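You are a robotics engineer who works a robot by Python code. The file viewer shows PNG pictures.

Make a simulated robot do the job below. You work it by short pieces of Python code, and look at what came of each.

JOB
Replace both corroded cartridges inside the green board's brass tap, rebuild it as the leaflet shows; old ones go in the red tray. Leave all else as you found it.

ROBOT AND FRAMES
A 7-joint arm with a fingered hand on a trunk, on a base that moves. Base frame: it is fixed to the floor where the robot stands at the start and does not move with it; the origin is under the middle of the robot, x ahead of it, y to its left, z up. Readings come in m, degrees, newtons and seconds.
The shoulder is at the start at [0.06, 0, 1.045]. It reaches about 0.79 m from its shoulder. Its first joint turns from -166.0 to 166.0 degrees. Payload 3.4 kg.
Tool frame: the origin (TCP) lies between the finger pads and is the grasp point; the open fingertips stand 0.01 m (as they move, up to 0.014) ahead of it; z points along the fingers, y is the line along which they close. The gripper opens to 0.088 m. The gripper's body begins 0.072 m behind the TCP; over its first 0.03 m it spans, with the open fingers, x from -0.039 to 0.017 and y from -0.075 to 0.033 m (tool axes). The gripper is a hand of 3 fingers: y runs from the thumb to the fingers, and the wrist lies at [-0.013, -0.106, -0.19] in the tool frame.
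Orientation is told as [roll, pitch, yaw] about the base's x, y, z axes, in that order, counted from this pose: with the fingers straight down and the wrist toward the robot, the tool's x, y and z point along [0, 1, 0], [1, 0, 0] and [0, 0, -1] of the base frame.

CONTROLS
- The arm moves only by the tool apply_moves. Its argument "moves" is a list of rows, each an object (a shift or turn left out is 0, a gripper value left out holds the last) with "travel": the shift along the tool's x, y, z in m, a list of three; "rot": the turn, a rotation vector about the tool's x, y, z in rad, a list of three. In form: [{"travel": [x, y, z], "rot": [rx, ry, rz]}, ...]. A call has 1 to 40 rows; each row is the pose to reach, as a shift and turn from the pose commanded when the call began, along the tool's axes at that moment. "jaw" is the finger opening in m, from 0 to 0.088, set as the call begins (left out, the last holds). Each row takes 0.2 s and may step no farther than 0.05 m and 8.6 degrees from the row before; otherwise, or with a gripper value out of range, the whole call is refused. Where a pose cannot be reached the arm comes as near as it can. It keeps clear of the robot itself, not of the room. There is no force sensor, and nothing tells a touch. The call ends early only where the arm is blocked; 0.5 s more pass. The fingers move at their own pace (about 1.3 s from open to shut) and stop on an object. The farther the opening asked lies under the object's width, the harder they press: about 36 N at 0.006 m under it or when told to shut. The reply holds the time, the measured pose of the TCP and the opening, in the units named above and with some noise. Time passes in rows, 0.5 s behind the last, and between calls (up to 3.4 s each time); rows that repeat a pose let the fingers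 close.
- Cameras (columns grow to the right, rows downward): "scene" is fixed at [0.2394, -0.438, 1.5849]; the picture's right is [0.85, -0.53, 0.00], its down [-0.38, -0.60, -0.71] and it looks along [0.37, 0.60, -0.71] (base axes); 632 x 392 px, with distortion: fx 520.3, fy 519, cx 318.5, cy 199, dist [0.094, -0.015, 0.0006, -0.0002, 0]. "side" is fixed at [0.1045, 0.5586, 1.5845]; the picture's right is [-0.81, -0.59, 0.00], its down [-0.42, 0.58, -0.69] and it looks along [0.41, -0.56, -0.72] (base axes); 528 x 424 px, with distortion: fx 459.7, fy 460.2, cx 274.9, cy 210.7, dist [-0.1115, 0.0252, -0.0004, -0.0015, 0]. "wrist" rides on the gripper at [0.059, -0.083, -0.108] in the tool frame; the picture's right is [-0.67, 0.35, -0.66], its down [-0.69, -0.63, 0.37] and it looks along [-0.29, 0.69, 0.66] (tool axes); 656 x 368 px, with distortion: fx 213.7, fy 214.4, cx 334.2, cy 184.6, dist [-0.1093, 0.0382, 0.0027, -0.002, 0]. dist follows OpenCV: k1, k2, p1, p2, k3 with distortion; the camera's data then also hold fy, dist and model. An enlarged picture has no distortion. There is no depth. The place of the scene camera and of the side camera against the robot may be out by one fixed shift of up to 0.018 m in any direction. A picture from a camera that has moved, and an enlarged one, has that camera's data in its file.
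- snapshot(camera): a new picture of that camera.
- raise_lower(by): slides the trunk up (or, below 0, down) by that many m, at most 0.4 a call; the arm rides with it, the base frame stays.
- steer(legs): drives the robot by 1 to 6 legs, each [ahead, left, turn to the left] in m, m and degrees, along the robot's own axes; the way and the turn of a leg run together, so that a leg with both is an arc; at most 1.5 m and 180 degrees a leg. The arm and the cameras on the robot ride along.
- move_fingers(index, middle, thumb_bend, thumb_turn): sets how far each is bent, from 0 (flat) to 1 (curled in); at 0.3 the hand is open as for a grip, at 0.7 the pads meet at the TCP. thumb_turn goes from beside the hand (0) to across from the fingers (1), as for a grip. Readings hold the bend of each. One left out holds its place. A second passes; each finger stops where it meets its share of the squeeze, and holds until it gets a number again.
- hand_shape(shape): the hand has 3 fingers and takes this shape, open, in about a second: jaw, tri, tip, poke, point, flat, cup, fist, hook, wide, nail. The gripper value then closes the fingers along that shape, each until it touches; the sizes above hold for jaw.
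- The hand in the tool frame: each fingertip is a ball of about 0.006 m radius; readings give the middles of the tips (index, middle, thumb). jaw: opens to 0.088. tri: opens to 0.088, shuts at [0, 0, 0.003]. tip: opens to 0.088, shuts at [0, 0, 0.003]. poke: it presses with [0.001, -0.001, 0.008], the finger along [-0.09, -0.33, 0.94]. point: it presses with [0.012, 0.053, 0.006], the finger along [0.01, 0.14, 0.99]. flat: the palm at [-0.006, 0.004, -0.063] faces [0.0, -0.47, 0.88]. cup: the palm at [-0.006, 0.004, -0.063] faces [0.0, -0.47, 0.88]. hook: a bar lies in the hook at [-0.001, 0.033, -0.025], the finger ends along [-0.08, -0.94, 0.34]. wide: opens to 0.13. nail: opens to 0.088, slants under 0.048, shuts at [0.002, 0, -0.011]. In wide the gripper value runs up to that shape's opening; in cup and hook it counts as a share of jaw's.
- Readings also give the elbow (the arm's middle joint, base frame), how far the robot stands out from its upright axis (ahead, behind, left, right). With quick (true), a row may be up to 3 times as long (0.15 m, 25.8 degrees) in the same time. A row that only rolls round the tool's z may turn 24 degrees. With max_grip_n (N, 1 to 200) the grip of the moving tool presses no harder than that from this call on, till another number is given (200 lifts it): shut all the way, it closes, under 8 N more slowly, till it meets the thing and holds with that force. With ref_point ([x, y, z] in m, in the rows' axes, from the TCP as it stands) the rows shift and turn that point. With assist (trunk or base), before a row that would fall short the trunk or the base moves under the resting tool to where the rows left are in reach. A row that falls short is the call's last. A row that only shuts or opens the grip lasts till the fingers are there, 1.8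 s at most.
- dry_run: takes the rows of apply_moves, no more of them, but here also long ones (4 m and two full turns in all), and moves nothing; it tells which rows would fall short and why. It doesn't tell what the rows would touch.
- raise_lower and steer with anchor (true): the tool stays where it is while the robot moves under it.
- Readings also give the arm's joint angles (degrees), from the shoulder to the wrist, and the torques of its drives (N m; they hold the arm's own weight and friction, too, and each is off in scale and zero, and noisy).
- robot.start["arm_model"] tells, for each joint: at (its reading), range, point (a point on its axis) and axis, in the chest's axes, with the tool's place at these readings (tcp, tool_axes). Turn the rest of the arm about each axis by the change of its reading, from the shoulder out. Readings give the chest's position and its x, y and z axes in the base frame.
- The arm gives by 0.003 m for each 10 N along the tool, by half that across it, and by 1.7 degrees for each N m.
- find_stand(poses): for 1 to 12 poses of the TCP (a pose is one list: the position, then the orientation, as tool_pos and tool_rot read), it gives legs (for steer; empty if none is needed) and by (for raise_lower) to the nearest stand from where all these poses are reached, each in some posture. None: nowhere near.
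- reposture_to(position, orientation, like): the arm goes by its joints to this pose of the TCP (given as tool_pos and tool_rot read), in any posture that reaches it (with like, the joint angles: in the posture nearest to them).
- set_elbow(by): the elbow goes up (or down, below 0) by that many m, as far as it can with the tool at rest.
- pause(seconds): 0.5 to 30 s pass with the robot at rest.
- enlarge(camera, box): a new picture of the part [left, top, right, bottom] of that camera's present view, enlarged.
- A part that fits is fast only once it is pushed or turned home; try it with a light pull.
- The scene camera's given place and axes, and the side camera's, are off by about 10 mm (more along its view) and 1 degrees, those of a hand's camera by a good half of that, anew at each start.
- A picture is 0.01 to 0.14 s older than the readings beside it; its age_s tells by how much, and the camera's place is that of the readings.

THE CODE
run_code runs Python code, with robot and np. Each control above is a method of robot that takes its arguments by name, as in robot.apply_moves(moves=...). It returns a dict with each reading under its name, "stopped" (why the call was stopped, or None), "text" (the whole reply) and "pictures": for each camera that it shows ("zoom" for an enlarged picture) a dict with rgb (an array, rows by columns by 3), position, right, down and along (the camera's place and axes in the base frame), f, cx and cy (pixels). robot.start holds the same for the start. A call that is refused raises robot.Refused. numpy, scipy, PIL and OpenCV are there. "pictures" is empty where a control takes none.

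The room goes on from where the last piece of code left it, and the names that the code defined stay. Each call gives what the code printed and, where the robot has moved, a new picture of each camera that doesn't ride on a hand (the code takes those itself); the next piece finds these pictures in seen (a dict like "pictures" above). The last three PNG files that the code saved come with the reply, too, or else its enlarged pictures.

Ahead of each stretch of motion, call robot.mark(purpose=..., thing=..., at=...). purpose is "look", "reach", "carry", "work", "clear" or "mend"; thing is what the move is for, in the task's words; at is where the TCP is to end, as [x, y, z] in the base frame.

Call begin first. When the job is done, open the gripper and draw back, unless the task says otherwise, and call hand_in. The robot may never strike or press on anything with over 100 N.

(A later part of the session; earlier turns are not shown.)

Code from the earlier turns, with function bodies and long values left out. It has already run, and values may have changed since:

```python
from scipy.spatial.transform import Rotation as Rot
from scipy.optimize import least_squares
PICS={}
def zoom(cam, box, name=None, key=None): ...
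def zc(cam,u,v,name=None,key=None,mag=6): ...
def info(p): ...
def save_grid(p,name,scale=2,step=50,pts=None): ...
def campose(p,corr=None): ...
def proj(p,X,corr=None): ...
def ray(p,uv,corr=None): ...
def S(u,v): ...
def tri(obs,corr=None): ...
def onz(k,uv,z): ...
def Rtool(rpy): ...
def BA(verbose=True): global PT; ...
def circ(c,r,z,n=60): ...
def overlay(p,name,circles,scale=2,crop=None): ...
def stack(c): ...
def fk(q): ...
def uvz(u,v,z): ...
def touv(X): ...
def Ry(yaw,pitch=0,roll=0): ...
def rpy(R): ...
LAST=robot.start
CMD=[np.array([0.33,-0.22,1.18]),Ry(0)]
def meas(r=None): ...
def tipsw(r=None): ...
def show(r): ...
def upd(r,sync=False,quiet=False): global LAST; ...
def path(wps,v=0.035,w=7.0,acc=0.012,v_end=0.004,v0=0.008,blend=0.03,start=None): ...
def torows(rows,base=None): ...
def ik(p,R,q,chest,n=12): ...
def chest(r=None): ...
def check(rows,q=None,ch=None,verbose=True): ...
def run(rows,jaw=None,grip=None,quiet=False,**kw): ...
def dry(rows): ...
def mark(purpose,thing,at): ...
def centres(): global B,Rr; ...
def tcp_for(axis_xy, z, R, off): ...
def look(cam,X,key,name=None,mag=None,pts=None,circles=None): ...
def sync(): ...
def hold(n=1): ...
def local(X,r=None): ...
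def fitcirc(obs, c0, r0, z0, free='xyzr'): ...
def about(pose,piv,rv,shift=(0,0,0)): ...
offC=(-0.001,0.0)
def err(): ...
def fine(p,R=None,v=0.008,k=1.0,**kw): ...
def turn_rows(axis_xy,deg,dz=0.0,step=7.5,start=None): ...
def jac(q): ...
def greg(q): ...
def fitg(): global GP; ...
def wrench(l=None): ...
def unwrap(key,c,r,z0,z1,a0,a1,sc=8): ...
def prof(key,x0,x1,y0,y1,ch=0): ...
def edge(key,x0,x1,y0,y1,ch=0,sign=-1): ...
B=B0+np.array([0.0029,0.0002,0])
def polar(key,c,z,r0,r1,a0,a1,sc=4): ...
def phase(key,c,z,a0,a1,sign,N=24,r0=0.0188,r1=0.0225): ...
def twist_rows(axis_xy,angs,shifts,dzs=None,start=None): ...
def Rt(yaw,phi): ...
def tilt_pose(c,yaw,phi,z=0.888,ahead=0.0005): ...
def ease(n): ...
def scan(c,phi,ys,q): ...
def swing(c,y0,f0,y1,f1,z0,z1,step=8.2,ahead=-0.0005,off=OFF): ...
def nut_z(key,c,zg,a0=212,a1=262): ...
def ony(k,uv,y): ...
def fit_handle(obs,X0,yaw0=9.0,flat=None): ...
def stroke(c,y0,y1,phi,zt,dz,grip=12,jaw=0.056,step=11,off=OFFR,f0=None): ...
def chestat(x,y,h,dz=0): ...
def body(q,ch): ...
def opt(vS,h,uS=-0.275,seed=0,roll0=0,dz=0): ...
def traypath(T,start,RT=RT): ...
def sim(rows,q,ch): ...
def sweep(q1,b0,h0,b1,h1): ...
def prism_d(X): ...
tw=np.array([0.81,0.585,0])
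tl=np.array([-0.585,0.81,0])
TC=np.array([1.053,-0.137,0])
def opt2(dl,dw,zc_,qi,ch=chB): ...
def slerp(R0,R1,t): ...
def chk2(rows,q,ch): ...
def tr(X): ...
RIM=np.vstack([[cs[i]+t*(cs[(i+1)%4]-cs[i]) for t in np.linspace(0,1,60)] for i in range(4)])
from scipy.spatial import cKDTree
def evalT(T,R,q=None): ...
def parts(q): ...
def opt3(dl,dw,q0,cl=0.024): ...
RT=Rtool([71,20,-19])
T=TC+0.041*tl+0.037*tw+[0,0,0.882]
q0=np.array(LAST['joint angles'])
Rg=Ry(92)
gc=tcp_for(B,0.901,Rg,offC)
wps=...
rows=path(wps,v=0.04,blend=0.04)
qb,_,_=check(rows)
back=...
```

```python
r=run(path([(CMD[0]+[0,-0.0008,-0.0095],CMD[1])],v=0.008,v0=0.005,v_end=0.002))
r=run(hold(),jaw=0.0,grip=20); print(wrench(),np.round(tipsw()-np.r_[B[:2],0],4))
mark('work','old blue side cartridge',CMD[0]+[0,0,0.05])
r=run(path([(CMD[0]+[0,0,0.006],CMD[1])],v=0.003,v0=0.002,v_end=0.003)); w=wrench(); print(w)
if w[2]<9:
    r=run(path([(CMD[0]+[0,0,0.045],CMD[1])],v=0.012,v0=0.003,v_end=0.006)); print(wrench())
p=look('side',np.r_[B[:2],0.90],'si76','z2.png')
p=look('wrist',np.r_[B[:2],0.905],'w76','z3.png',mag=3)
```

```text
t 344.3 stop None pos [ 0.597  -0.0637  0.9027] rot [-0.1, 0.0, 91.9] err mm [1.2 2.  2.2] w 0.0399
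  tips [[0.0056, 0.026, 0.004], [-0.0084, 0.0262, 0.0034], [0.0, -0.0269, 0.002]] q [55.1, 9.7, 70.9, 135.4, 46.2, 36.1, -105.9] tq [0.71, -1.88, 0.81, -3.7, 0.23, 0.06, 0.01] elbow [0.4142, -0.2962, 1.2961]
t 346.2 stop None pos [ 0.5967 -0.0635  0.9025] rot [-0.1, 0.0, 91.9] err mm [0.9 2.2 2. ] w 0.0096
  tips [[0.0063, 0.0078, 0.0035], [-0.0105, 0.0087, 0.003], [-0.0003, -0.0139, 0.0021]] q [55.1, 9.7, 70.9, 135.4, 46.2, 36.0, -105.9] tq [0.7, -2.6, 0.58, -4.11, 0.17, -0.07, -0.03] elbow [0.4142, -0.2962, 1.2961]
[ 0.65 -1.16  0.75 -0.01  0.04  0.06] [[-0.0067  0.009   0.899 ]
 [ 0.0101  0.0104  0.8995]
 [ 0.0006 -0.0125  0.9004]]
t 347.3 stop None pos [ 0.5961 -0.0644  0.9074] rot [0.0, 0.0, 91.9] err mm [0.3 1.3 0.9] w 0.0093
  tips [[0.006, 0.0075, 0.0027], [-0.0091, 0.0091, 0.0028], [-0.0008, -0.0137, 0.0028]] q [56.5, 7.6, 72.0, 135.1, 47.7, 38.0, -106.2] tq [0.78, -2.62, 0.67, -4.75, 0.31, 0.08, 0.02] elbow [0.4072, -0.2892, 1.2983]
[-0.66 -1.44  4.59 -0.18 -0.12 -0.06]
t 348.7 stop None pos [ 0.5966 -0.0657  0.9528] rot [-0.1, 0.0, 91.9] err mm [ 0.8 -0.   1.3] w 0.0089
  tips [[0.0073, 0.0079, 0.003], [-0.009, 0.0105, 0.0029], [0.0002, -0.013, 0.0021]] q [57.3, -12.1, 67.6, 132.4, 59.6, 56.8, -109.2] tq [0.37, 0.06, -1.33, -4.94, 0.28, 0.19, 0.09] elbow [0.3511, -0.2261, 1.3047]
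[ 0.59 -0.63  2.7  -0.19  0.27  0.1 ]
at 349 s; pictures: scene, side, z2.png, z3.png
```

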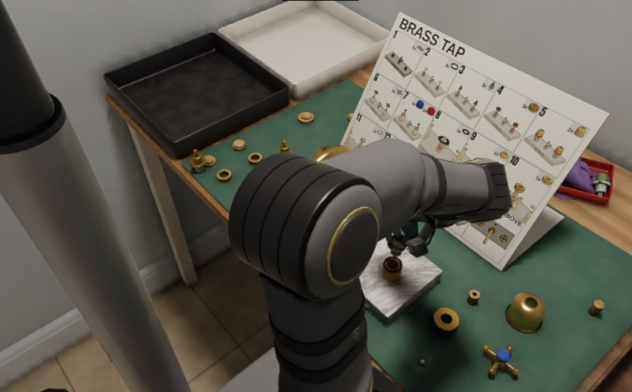

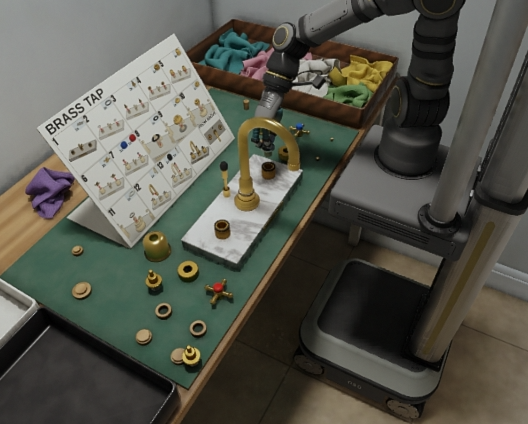

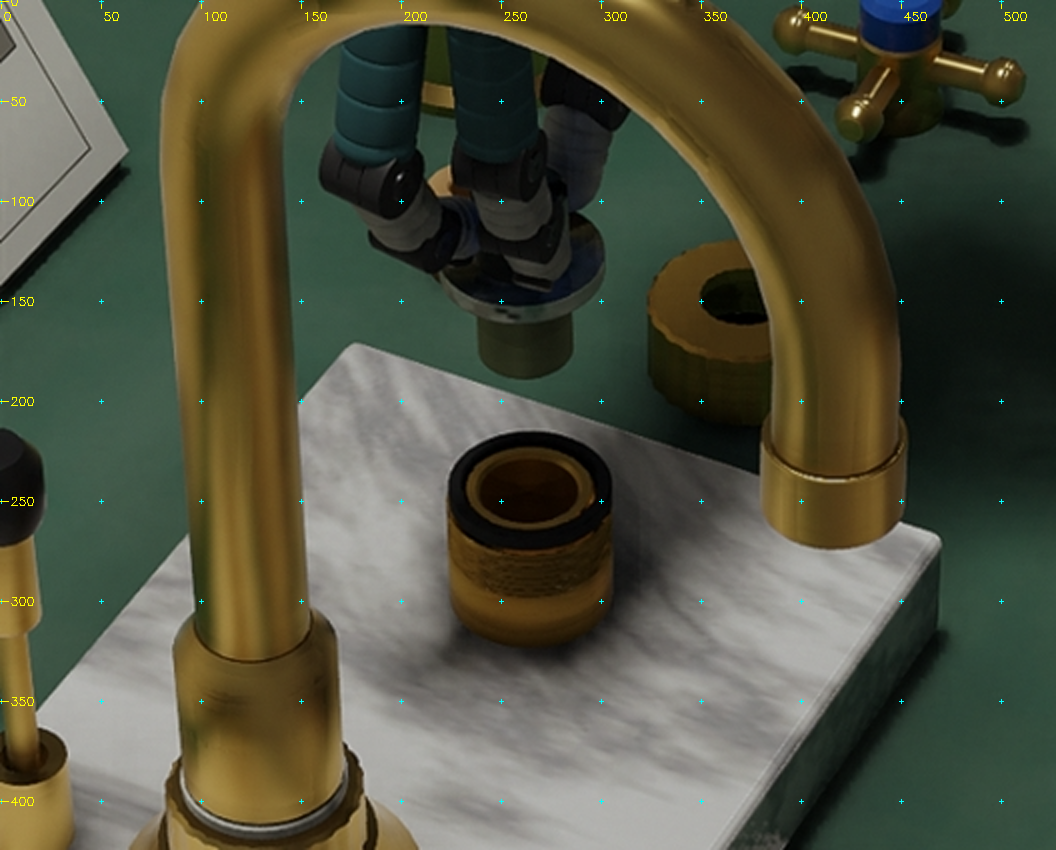

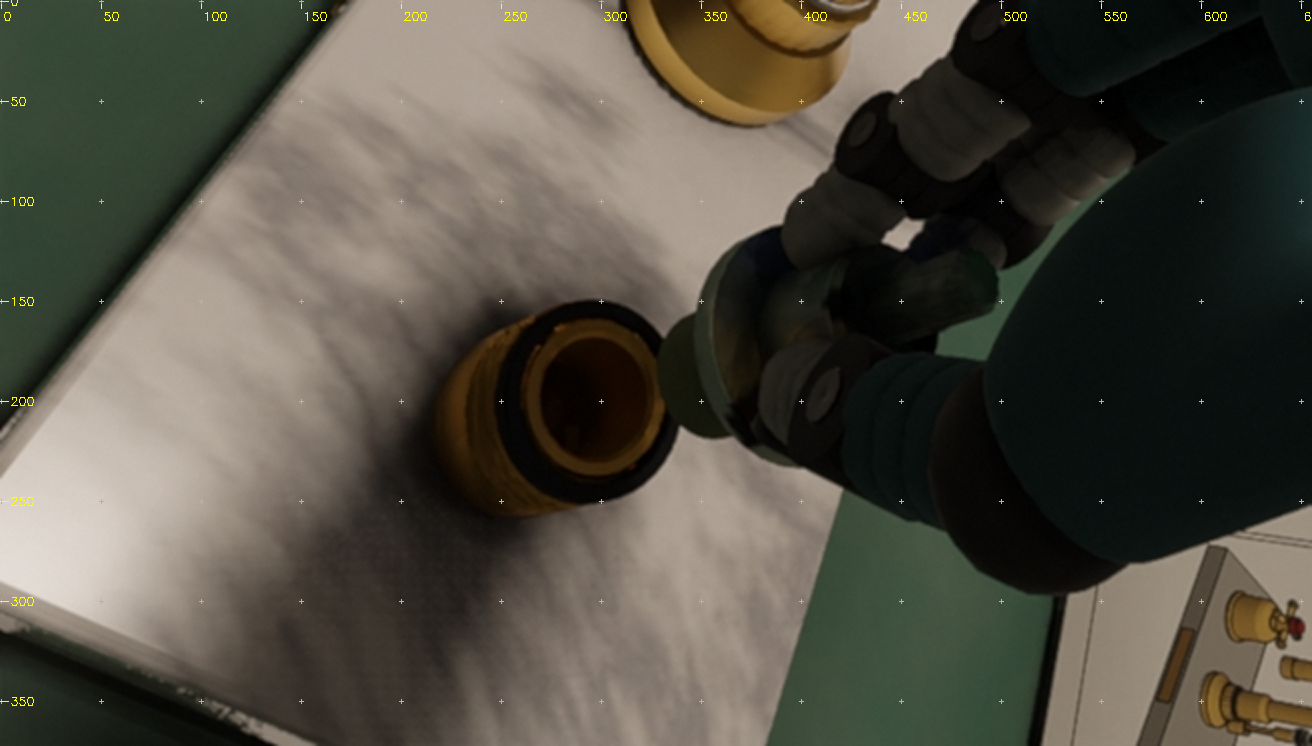

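```python
p=look('scene',np.r_[B[:2],0.885],'sc76','z1.png')
fl=onz('sc75t',S(885,460),0.846); st=onz('sc75t',S(893,355),0.849); sm=onz('sc75t',S(872,585),0.838); print(tr(fl),tr(st),tr(sm))
ax=(st-sm)/np.linalg.norm(st-sm); a1=np.cross(ax,[0,0,1]); a1/=np.linalg.norm(a1); a2=np.cross(ax,a1)
th=np.linspace(0,2*np.pi,24)
C1=np.vstack([fl+s*ax+r_*(np.cos(th)[:,None]*a1+np.sin(th)[:,None]*a2) for s,r_ in [(0,0.014),(0.01,0.007),(0.02,0.007),(-0.008,0.007),(-0.015,0.007)]])
rimT=cKDTree(np.vstack([RIM,C1]))
qc=np.array([8,85,20,23,45,28,18.]); ch=chest()
for dl,cl in ((0.055,0.022),(0.062,0.018),(0.07,0.015)): o=opt3(dl,0.048,qc,cl)
```

```text
[0.014  0.0328 0.846 ] [0.0148 0.0557 0.849 ] [0.0123 0.0112 0.838 ]
0.055 3.6 [ 8. 87. 20. 23. 52. 30. 11.] tcp [0.0464 0.0385 0.8876] c [0.0542 0.047  0.8844] [ 74.  19. -17.] z [ 0.2   0.94 -0.27] leaf 0.022 9 rim 0.005 10 0.862
0.062 3.6 [ 8. 86. 20. 23. 48. 30. 14.] tcp [0.0526 0.0382 0.8869] c [0.0605 0.0464 0.8833] [ 72.  19. -17.] z [ 0.17  0.94 -0.3 ] leaf 0.018 7 rim 0.005 11 0.862
0.07 4.2 [ 8. 86. 20. 23. 51. 32. 11.] tcp [0.0602 0.0386 0.8899] c [0.0684 0.0467 0.8866] [ 73.  19. -14.] z [ 0.15  0.95 -0.27] leaf 0.015 7 rim 0.005 12 0.865
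at 349 s; pictures: z1.png
```

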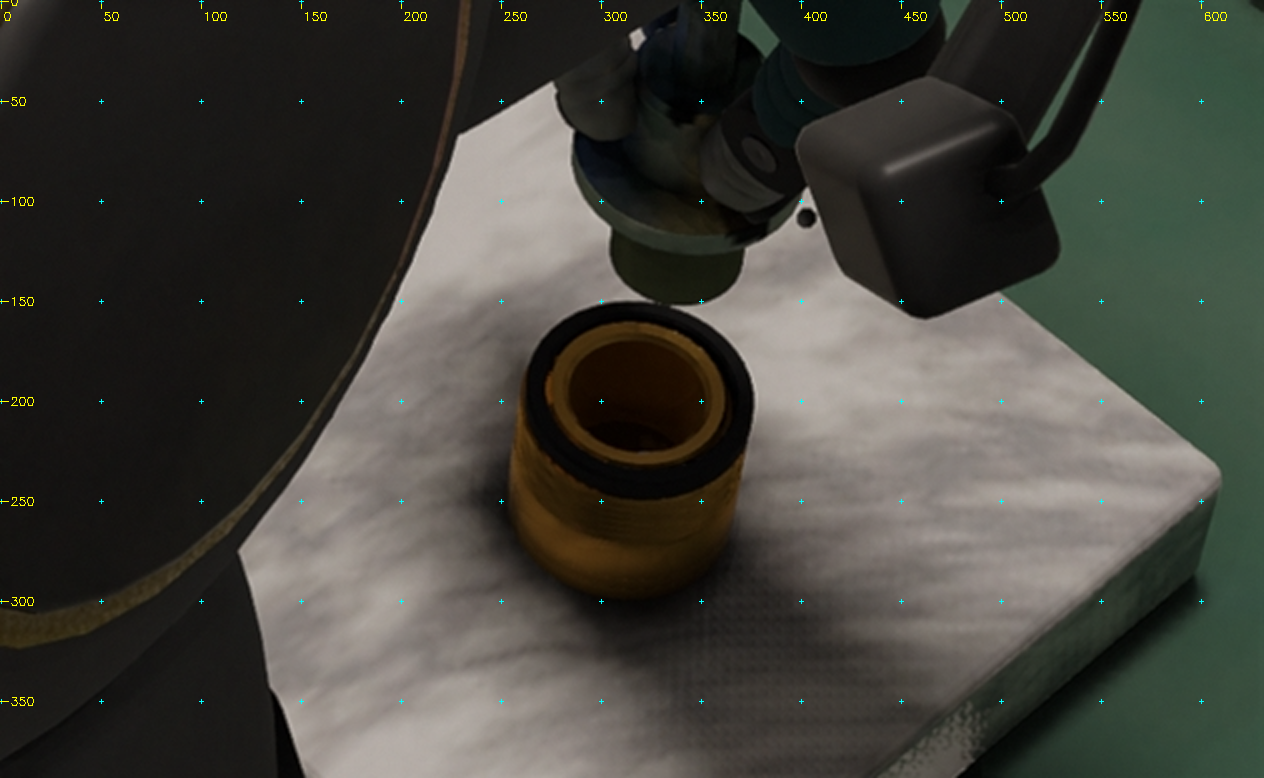

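```python
ob=[('sc76',[(568,393),(709,397),(638,339),(637,451),(588,355),(689,356),(586,433),(688,436)]),('si76',[(482,492),(578,490),(530,457),(529,523),(496,467),(564,467),(496,514),(563,513)])]
print('blue bore',fitcirc(ob,B,0.0096,0.884))
print('blue nut',fitcirc([('si76',[(701,297),(715,276),(748,268),(716,318),(748,325)])],[0.625,-0.176],0.0094,0.8485,'xy'))
RT2=Rtool([72,19,-17]); T2=TC+0.0526*tl+0.038*tw+[0,0,0.885]
q0=np.array(LAST['joint angles']); Rg=CMD[1]
rows=path([(CMD[0]+[0.02,-0.03,0.03],Rg),(uvz(0.20,-0.29,1.01),slerp(RT2,Rg,0.55)),(uvz(0.445,-0.285,0.975),RT2),(T2+[0.002,-0.006,0.045],RT2),(T2+[0,0,0.014],RT2)],v=0.04,blend=0.04)
check(rows); chk2(rows,q0,chest()); print(sim(rows,q0,chest())[::3]); dry(rows)
mark('carry','old blue side cartridge',T2)
r=run(rows)
p=look('scene',[1.06,-0.085,0.87],'sc77','z1.png',mag=6)
p=look('wrist',[1.05,-0.07,0.865],'w77','z3.png',mag=3)
```

```text
blue bore ({'x': 0.5973, 'y': -0.0651, 'z': 0.884, 'r': 0.0095}, array([ 0.05,  0.3 ,  0.13, -0.11, -0.23,  0.7 ,  0.43, -0.21, -0.5 , -0.1 ,  0.  ,  0.15, -0.29, -0.17, -0.13, -0.03]))
blue nut ({'x': 0.6221, 'y': -0.1731, 'z': 0.8485, 'r': 0.0094}, array([-0.  , -0.06,  0.06,  0.07, -0.03]))
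rows 27 clear {'spout': (0.042, 0, 1), 'leaf': (0.016, 26, 7), 'knob': (0.061, 0, 1)} ikerr 0.0001 q [10. 83. 25. 29. 44. 28. 14.] elbow [ 0.6163 -0.2676  1.0475]
prism (0.017, 26, 7) q [10. 83. 25. 29. 44. 28. 14.] e 0.0001
[[  58.  -13.   65.  132.   59.   60. -110.    0.]
 [  67.    6.   65.  120.   44.   60.  -97.    0.]
 [  62.   25.   56.  106.   35.   60.  -79.    0.]
 [  57.   38.   47.   89.   35.   63.  -63.    0.]
 [  50.   48.   42.   77.   38.   58.  -47.    0.]
 [  42.   56.   37.   65.   42.   51.  -30.    0.]
 [  32.   64.   32.   51.   44.   44.   -9.    0.]
 [  17.   75.   23.   30.   43.   38.   17.    0.]
 [  11.   80.   24.   30.   44.   29.   16.    0.]]
dry: every row is in reach
fingertips at the last pose, as now bent (base frame): [[1.062, -0.069, 0.903], [1.059, -0.073, 0.887], [1.041, -0.066, 0.903]]
t 355.3 stop None pos [ 1.0532 -0.0716  0.9005] rot [71.9, 18.9, -17.1] err mm [0.2 0.6 1.5] w 0.0
  tips [[0.005, -0.0031, 0.001], [-0.0104, 0.0009, 0.0021], [-0.0022, 0.0009, 0.0006]] q [9.4, 82.2, 24.4, 28.9, 44.7, 27.4, 13.9] tq [0.58, -15.92, 1.73, -4.79, 0.33, -0.22, -0.04] elbow [0.6153, -0.2691, 1.0501]
at 355 s; pictures: scene, side, z1.png, z3.png
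```

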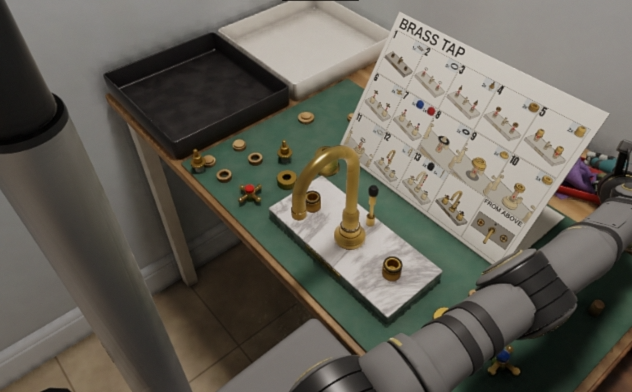

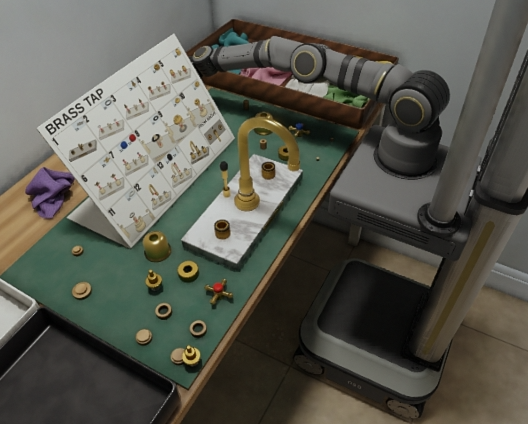

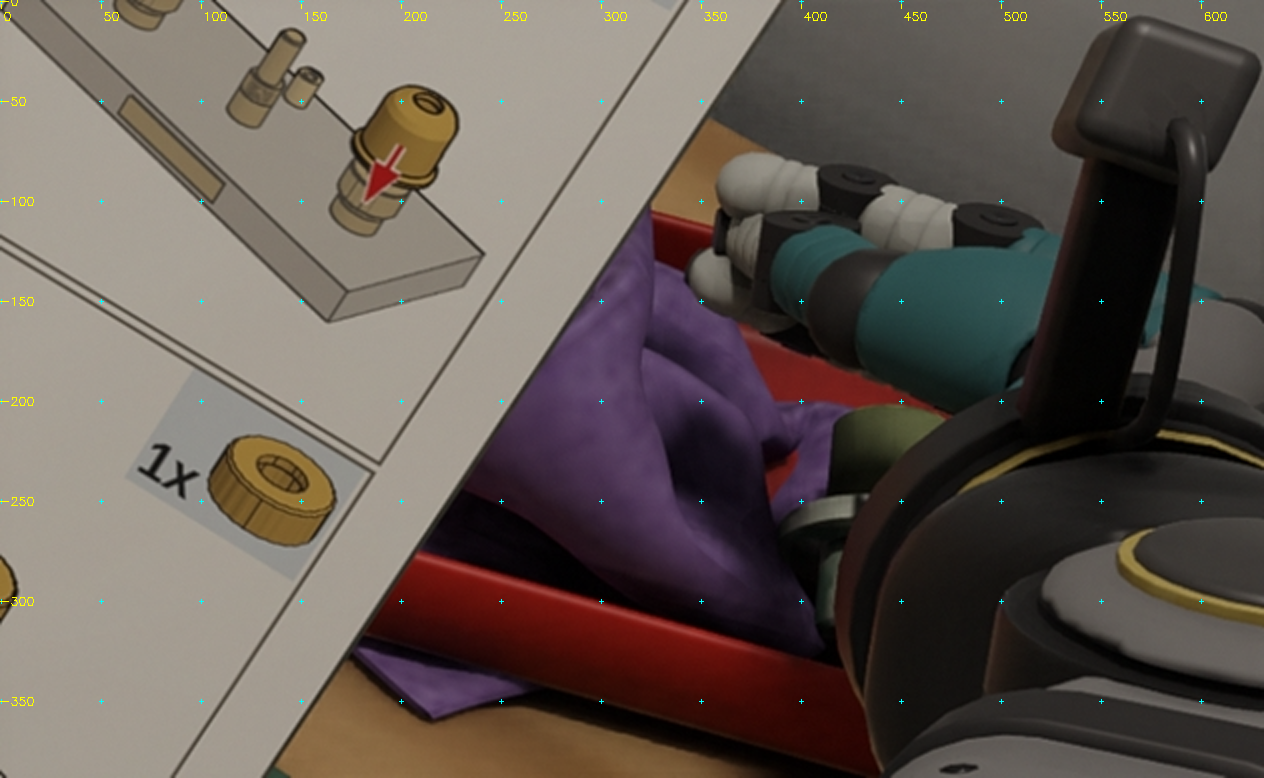

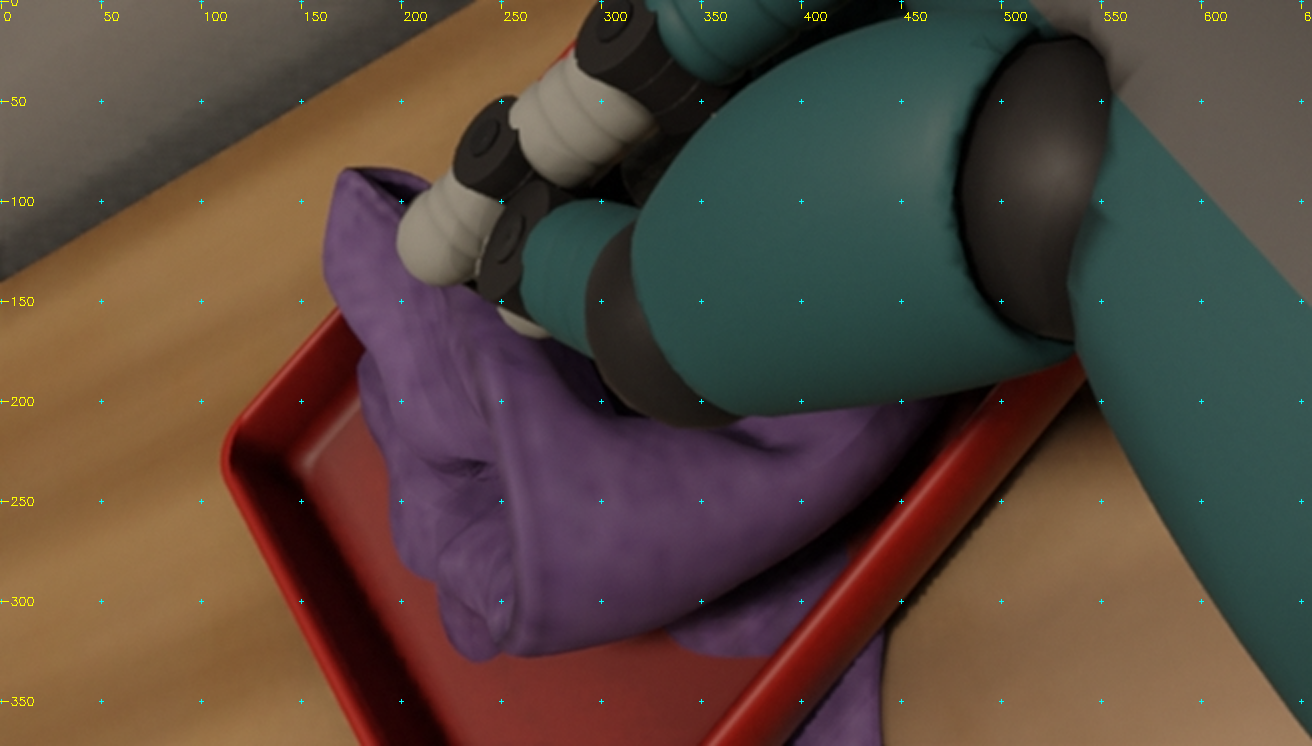

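```python
p=robot.snapshot(camera='wrist')['pictures']['wrist']; p['cam']='wrist'; PICS['w78f']=p; save_grid(p,'z1.png')
p=zoom('side',[190,60,366,201],'z2.png','si78')
p=zoom('scene',[420,200,632,332],'z3.png','sc78')
```

```text
at 355 s; pictures: z1.png, z2.png, z3.png
```

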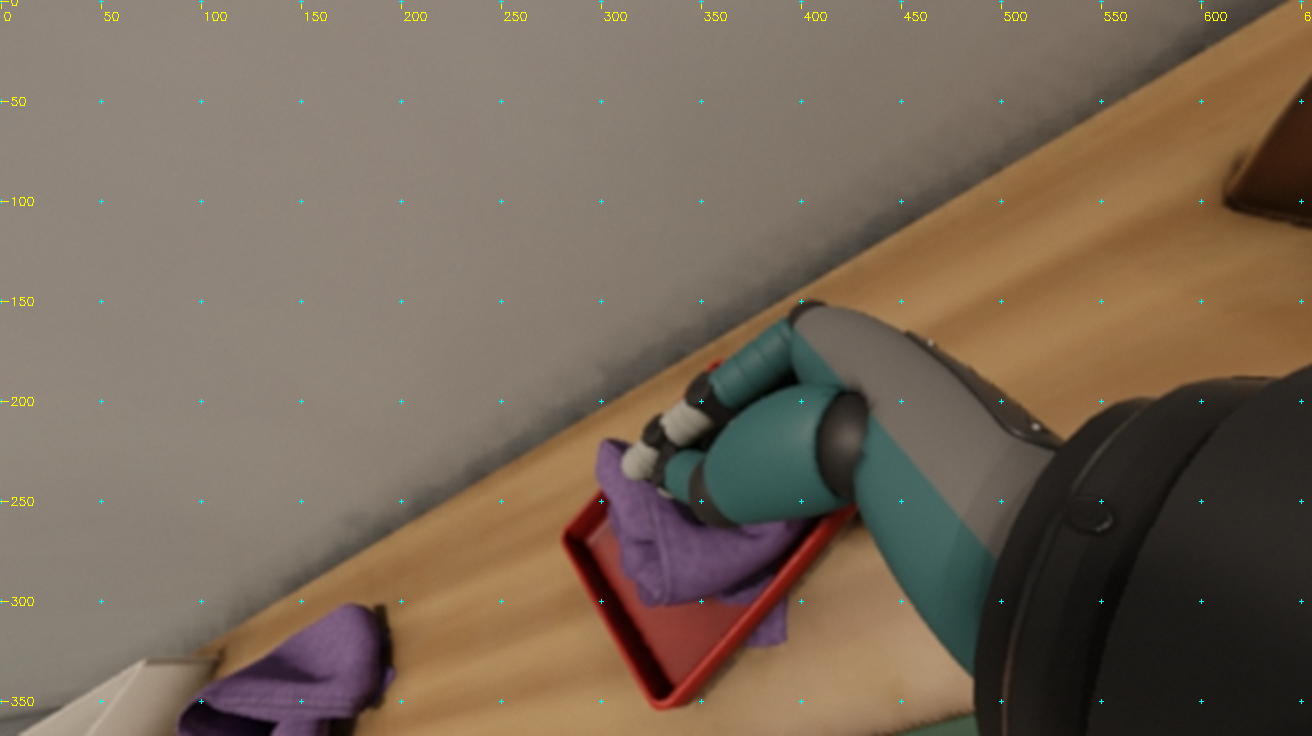

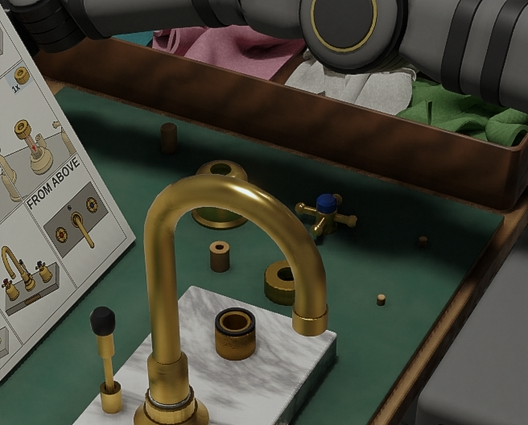

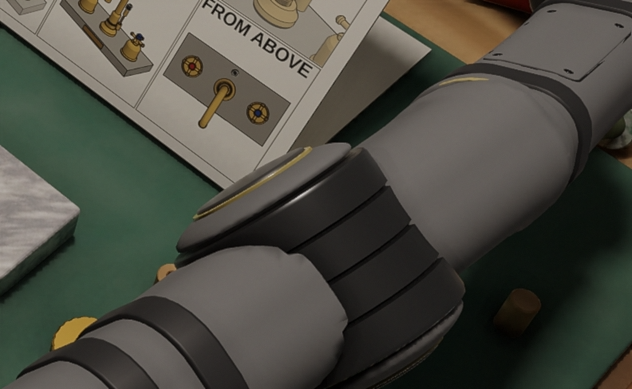

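```python
p=zc('scene',627,245,key='sc79'); save_grid(p,'z1.png')
print(onz(PICS['scene0'],(627,245),0.84), touv(onz(PICS['scene0'],(627,245),0.84)))
```

```text
[ 0.9909 -0.2238  0.84  ] [ 0.3705 -0.3168  0.84  ]
at 355 s; pictures: z1.png
```

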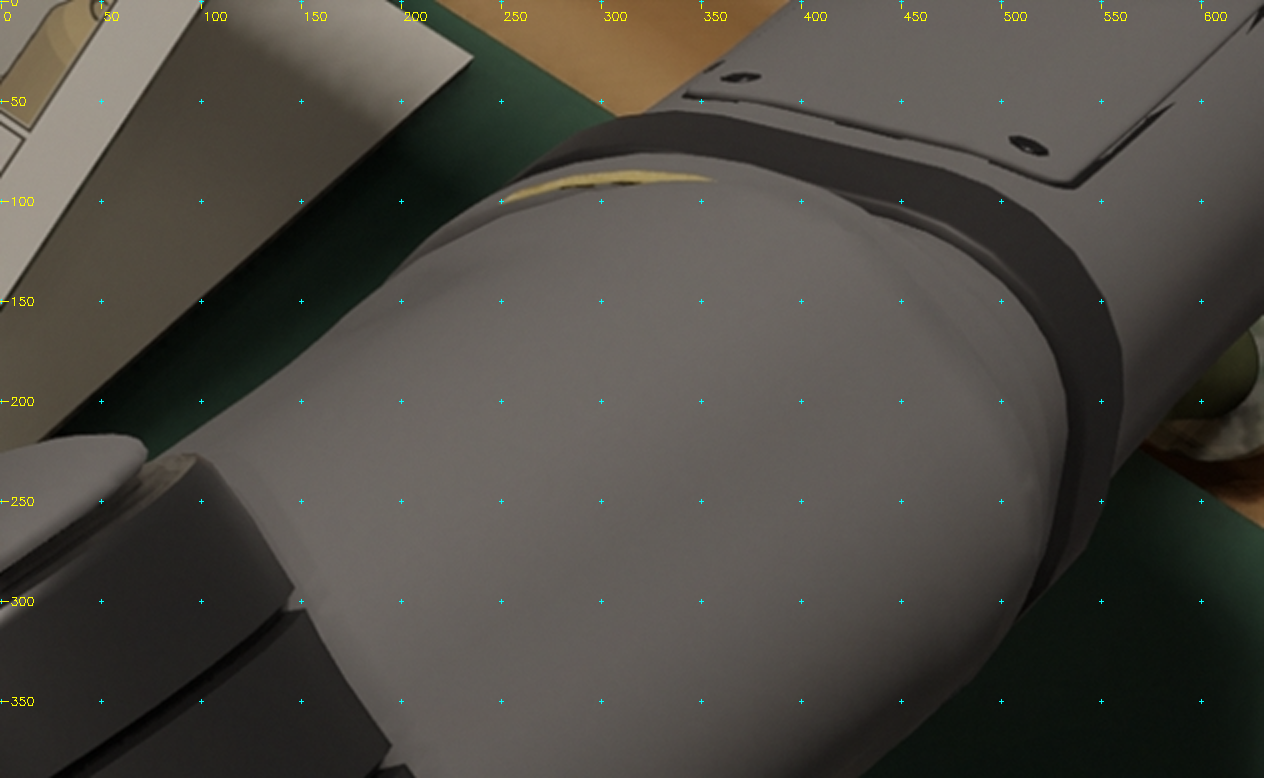

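```python
def tiltR(yaw,deg,heading=8.5):
    hd=np.radians(heading); axv=np.array([np.sin(hd),-np.cos(hd),0]); return Rot.from_rotvec(np.radians(deg)*axv).as_matrix()@Ry(yaw)
Xd=np.array([0.997,-0.22,0.84]); Rh=tiltR(45,28); print(rpy(Rh),Rh[:,2])
hv=Xd-0.075*Rh[:,2]+[0,0,0.01]
q0=np.array(LAST['joint angles'])
rows=path([(CMD[0]+[0,-0.008,0.035],RT2),(uvz(0.43,-0.29,0.955),RT2),(hv,Rh)],v=0.035,blend=0.03)
check(rows); chk2(rows,q0,chest()); print(sim(rows,q0,chest())[::2]); dry(rows)
for uv in [(185,62),(200,65),(360,127),(355,110),(190,50)]:
    print(uv,[np.round(touv(onz(PICS['side0'],uv,z)),3) for z in (0.828,0.89)])
```

```text
[-17.5508 -22.172   48.465 ] [ 0.4643  0.0694 -0.8829]
rows 23 clear {'spout': (0.241, 0, 17), 'leaf': (0.02, 0, 7), 'knob': (0.26, 0, 15)} ikerr 0.0001 q [ 52.  58.  56.  86.  19.   8. -93.] elbow [ 0.543  -0.4138  1.1655]
prism (0.021, 0, 7) q [ 52.  58.  56.  86.  19.   8. -93.] e 0.0001
[[ 11.  80.  25.  32.  45.  27.  13.   0.]
 [ 17.  73.  26.  39.  45.  30.  12.   0.]
 [ 25.  71.  26.  42.  45.  36.   6.   0.]
 [ 27.  68.  28.  46.  43.  35.  -7.   0.]
 [ 29.  66.  31.  51.  41.  33. -20.   0.]
 [ 32.  63.  34.  56.  38.  30. -33.   0.]
 [ 35.  61.  37.  62.  36.  26. -46.   0.]
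 [ 39.  59.  41.  68.  33.  22. -59.   0.]
 [ 43.  58.  46.  74.  30.  18. -71.   0.]
 [ 47.  58.  51.  80.  25.  13. -83.   0.]
 [ 50.  58.  55.  85.  21.   9. -90.   0.]
 [ 52.  58.  56.  86.  19.   8. -93.   0.]]
dry: every row is in reach
fingertips at the last pose, as now bent (base frame): [[0.957, -0.223, 0.913], [0.97, -0.231, 0.918], [0.964, -0.224, 0.918]]
(185, 62) [array([ 0.534, -0.495,  0.828]), array([ 0.458, -0.405,  0.89 ])]
(200, 65) [array([ 0.477, -0.501,  0.828]), array([ 0.406, -0.41 ,  0.89 ])]
(360, 127) [array([-0.11 , -0.418,  0.828]), array([-0.132, -0.335,  0.89 ])]
(355, 110) [array([-0.068, -0.489,  0.828]), array([-0.094, -0.4  ,  0.89 ])]
(190, 50) [array([ 0.569, -0.572,  0.828]), array([ 0.49 , -0.476,  0.89 ])]
at 355 s; pictures: scene, side
```

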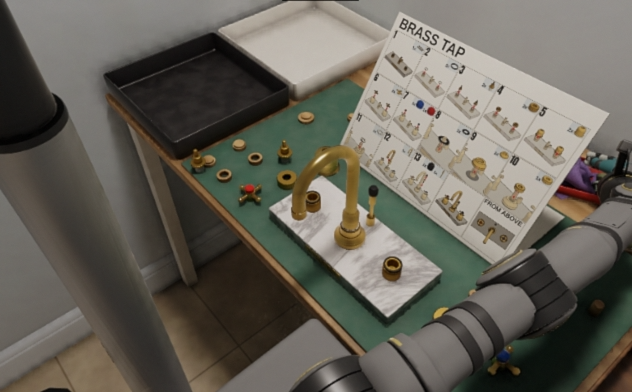

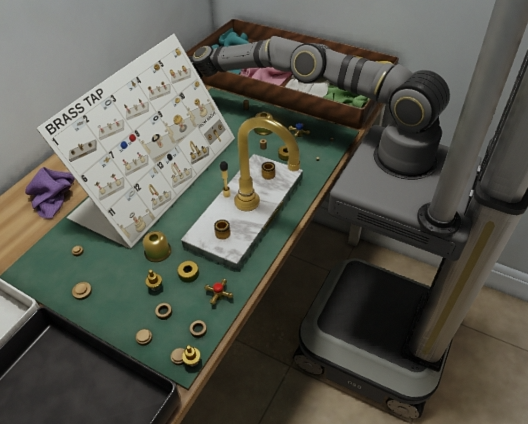

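```python
mark('mend','old blue side cartridge (slipped out)',Xd)
r=run(rows,jaw=0.045)
p=robot.snapshot(camera='wrist')['pictures']['wrist']; p['cam']='wrist'; PICS['w80f']=p; save_grid(p,'z1.png')
p=look('wrist',Xd,'w80','z2.png',mag=4)
p=zc('scene',627,245,key='sc80'); save_grid(p,'z3.png')
Xb=onz('w71f',S(1106,250),0.826); print('brown tray corner',Xb,touv(Xb))
o,d=ray(PICS['w71f'],S(1145,108)); t=((Xb-o)[:2]@d[:2])/(d[:2]@d[:2]); print(o+t*d)
Xb2=onz('w71f',S(1310,325),0.826); print(touv(Xb2))
```

```text
t 360.7 stop None pos [ 0.9623 -0.2234  0.9173] rot [-17.6, -22.5, 48.6] err mm [0.1 1.8 1.1] w 0.0442
  tips [[0.0049, 0.0278, 0.0043], [-0.0084, 0.0294, 0.004], [-0.0006, -0.0292, 0.0029]] q [51.5, 58.5, 56.4, 86.1, 16.4, 7.7, -90.7] tq [0.17, -10.9, 4.92, -3.32, 0.08, -0.28, 0.06] elbow [0.5444, -0.4172, 1.1653]
brown tray corner [ 1.1196 -0.2981  0.826 ] [ 0.4868 -0.4093  0.826 ]
[ 1.1206 -0.2971  0.8979]
[ 0.4264 -0.4105  0.826 ]
at 361 s; pictures: scene, side, z1.png, z2.png, z3.png
```

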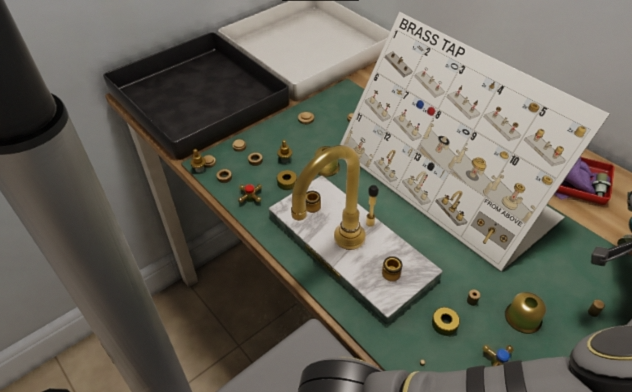

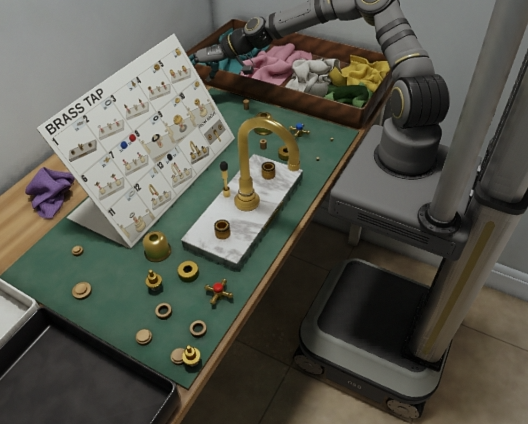

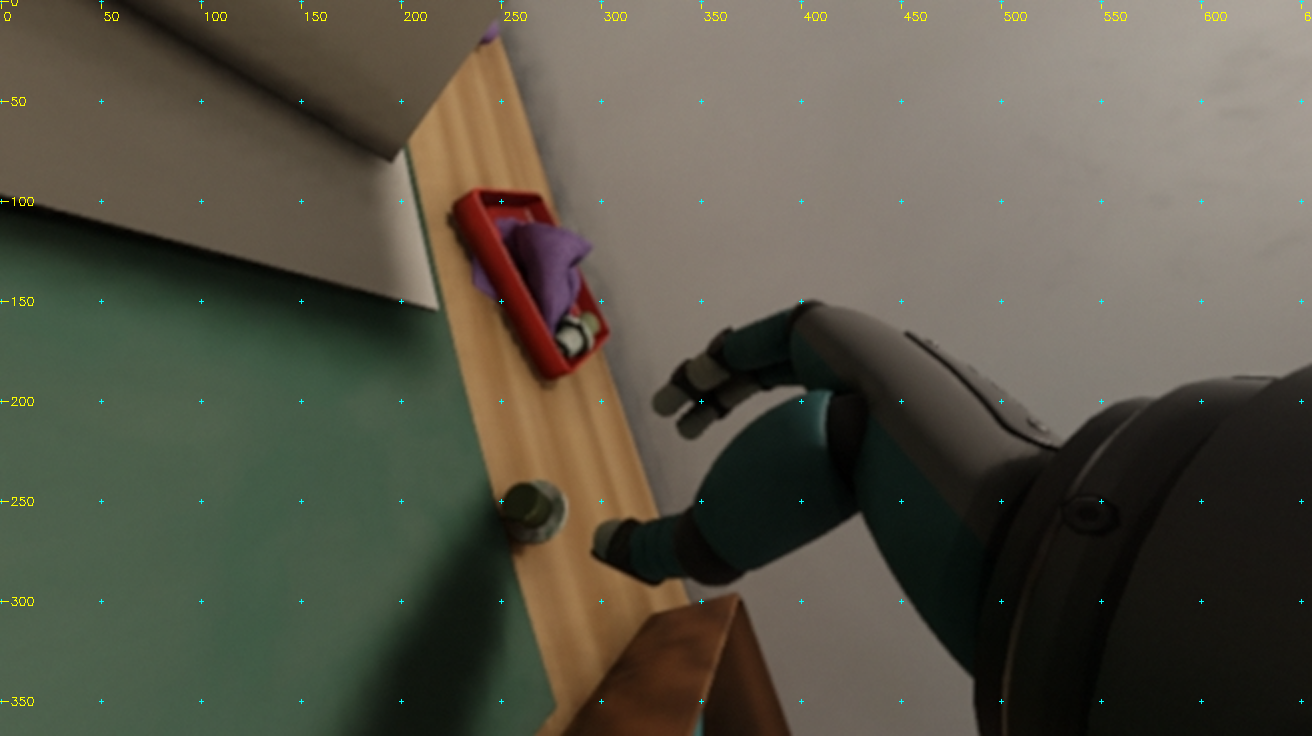

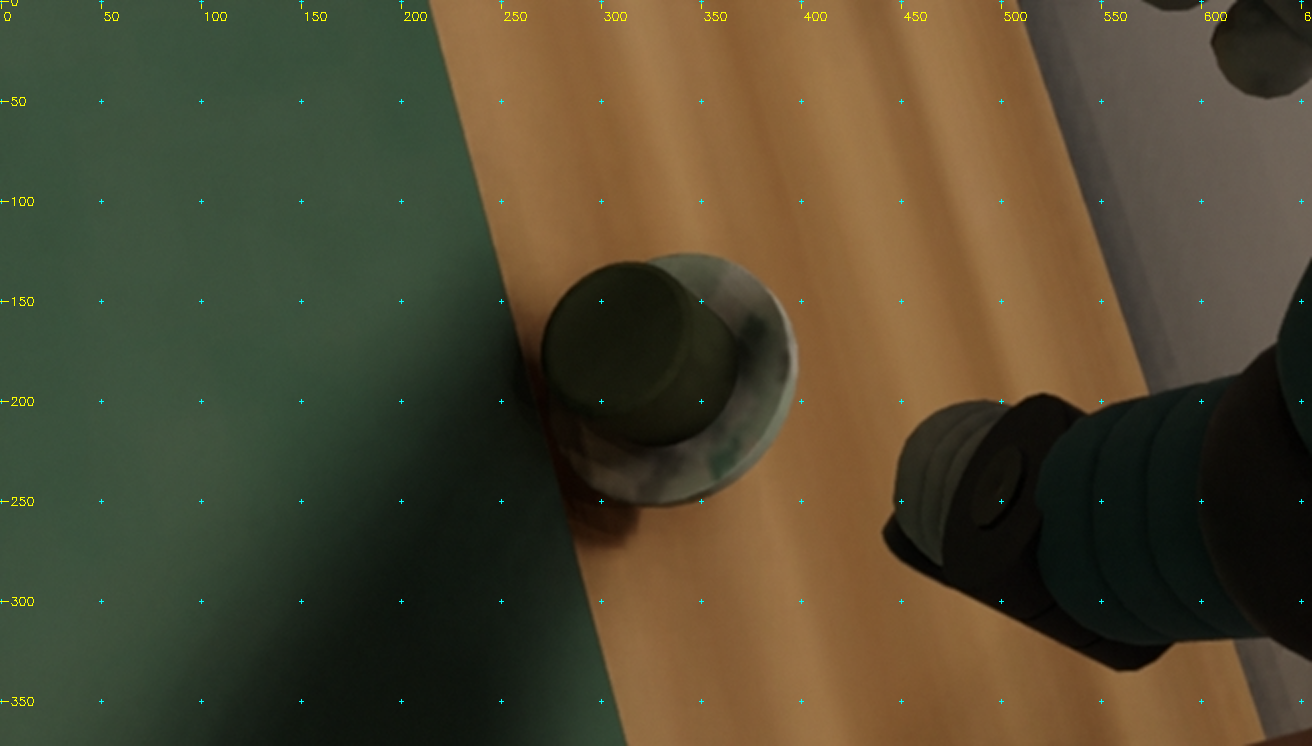

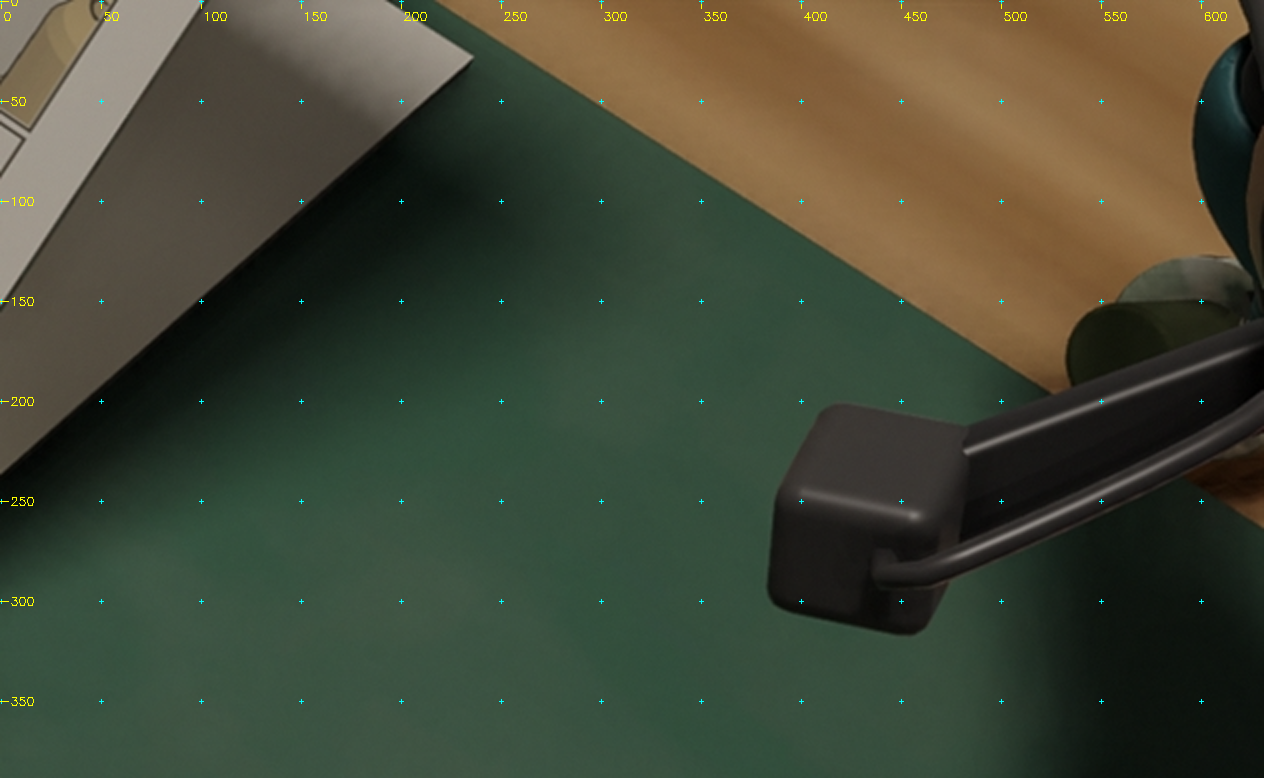

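```python
def ring(c,ax,r,n=90):
    a=np.cross(ax,[0.3,0.2,1.]); a/=np.linalg.norm(a); b=np.cross(ax,a); th=np.linspace(0,2*np.pi,n,endpoint=False)
    return c+r*(np.cos(th)[:,None]*a+np.sin(th)[:,None]*b)
def axv(az,el): return np.array([np.cos(el)*np.cos(az),np.cos(el)*np.sin(az),np.sin(el)])
def ringres(key,c,ax,r,pts):
    P=proj(PICS[key],ring(c,ax,r,240))*2+1; out=[]
    for q in pts:
        d=P-np.array(q); i=np.argmin((d**2).sum(1)); t=P[(i+1)%240]-P[i-1]; t/=np.linalg.norm(t); out.append(d[i,0]*t[1]-d[i,1]*t[0])
    return out
ob=[('w80',0,0.0158,[(690,255),(745,278),(780,320),(790,365),(775,425),(735,472),(690,497),(650,504),(600,488)]),
    ('w80',0.0195,0.0087,[(630,262),(580,280),(548,325),(545,370),(570,402),(610,407),(655,390),(685,345),(688,305),(665,270)]),
    ('sc80',0.0195,0.0087,[(1066,355),(1078,320),(1110,303),(1072,385)]),('sc80',0,0.0158,[(1120,297),(1150,270),(1200,256)]),('sc79',0,0.0158,[(1190,455),(1230,459)])]
def res(x):
    ax=axv(x[3],x[4]); return np.concatenate([ringres(k,x[:3]+s*ax,ax,r_,pts) for k,s,r_,pts in ob])
so=least_squares(res,[0.995,-0.22,0.842,np.radians(170),0.35],x_scale=[1e-3]*3+[0.05]*2); x=so.x
FC=x[:3]; AXd=axv(x[3],x[4]); print(FC,np.degrees(x[3:]),np.round(so.fun,1),'low',FC[2]-0.0158*np.cos(x[4]),'stem tip',FC-0.035*AXd, touv(FC))
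```

```text
[ 1.0085 -0.2203  0.83  ] [165.5458  19.3351] [ 2.7 -6.2 -4.4 -0.2  2.9  2.3  2.1  2.2 -0.6  2.3  3.8  3.8  4.8  3.3 -0.4  2.   0.9  1.8  3.3 -2.4  0.8  2.7 -3.   0.8 -0.6  0.6 -7.4 -3.2] low 0.8151380273348217 stem tip [ 1.0405 -0.2286  0.8185] [ 0.3884 -0.3159  0.83  ]
at 361 s; pictures: none, as the robot has not moved
```

```python
c=proj(PICS['w80f'],np.array([0.964,-0.118,0.83])); p=zc('wrist',c[0],c[1],key='w80c',mag=4); save_grid(p,'z1.png',pts=proj(p,np.array([[0.964,-0.118,0.83]])))
print('leaf corner',tri([('sc80',S(473,57)),('w80f',S(438,309))]))
print('brown corner',tri([('w71f',S(1106,250)),('w78f',S(1226,203)),('w80f',S(650,615))]))
for zt in (0.826,0.829):
    def res2(x):
        ax=axv(x[3],x[4]); r1=np.concatenate([ringres(k,x[:3]+s*ax,ax,r_*x[5],pts) for k,s,r_,pts in ob if k=='w80'])
        return np.r_[r1,(x[2]-0.0158*x[5]*np.cos(x[4])-zt)*2e4]
    so=least_squares(res2,[0.995,-0.22,0.842,np.radians(170),0.35,1],x_scale=[1e-3]*3+[0.05]*2+[0.02]); x=so.x
    print(zt,x[:3],np.degrees(x[3:5]),x[5],np.round(so.fun,1),'stem tip',x[:3]-0.035*axv(x[3],x[4]))
```

```text
leaf corner (array([ 0.9579, -0.1216,  0.8348]), np.float64(0.0012197725541723665))
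brown corner (array([ 1.1242, -0.3015,  0.8208]), np.float64(0.0016474020901245032))
0.826 [ 0.9946 -0.2221  0.8397] [166.8237  21.7531] 0.9346129954354424 [ 2.2 -4.4 -2.5  0.7  2.6  1.3  0.5 -0.  -4.2  0.5  0.6  0.1  2.   2.  -1.2  0.9 -0.3  0.9  2.3  0.1] stem tip [ 1.0263 -0.2295  0.8267]
0.829 [ 0.9911 -0.2225  0.8424] [167.2042  22.0644] 0.9133669126694803 [ 2.3 -4.2 -2.4  0.6  2.4  1.1  0.5  0.1 -3.8  0.4  0.3 -0.1  2.   2.  -1.3  0.7 -0.4  0.9  2.3  0.1] stem tip [ 1.0227 -0.2297  0.8292]
at 361 s; pictures: z1.png
```

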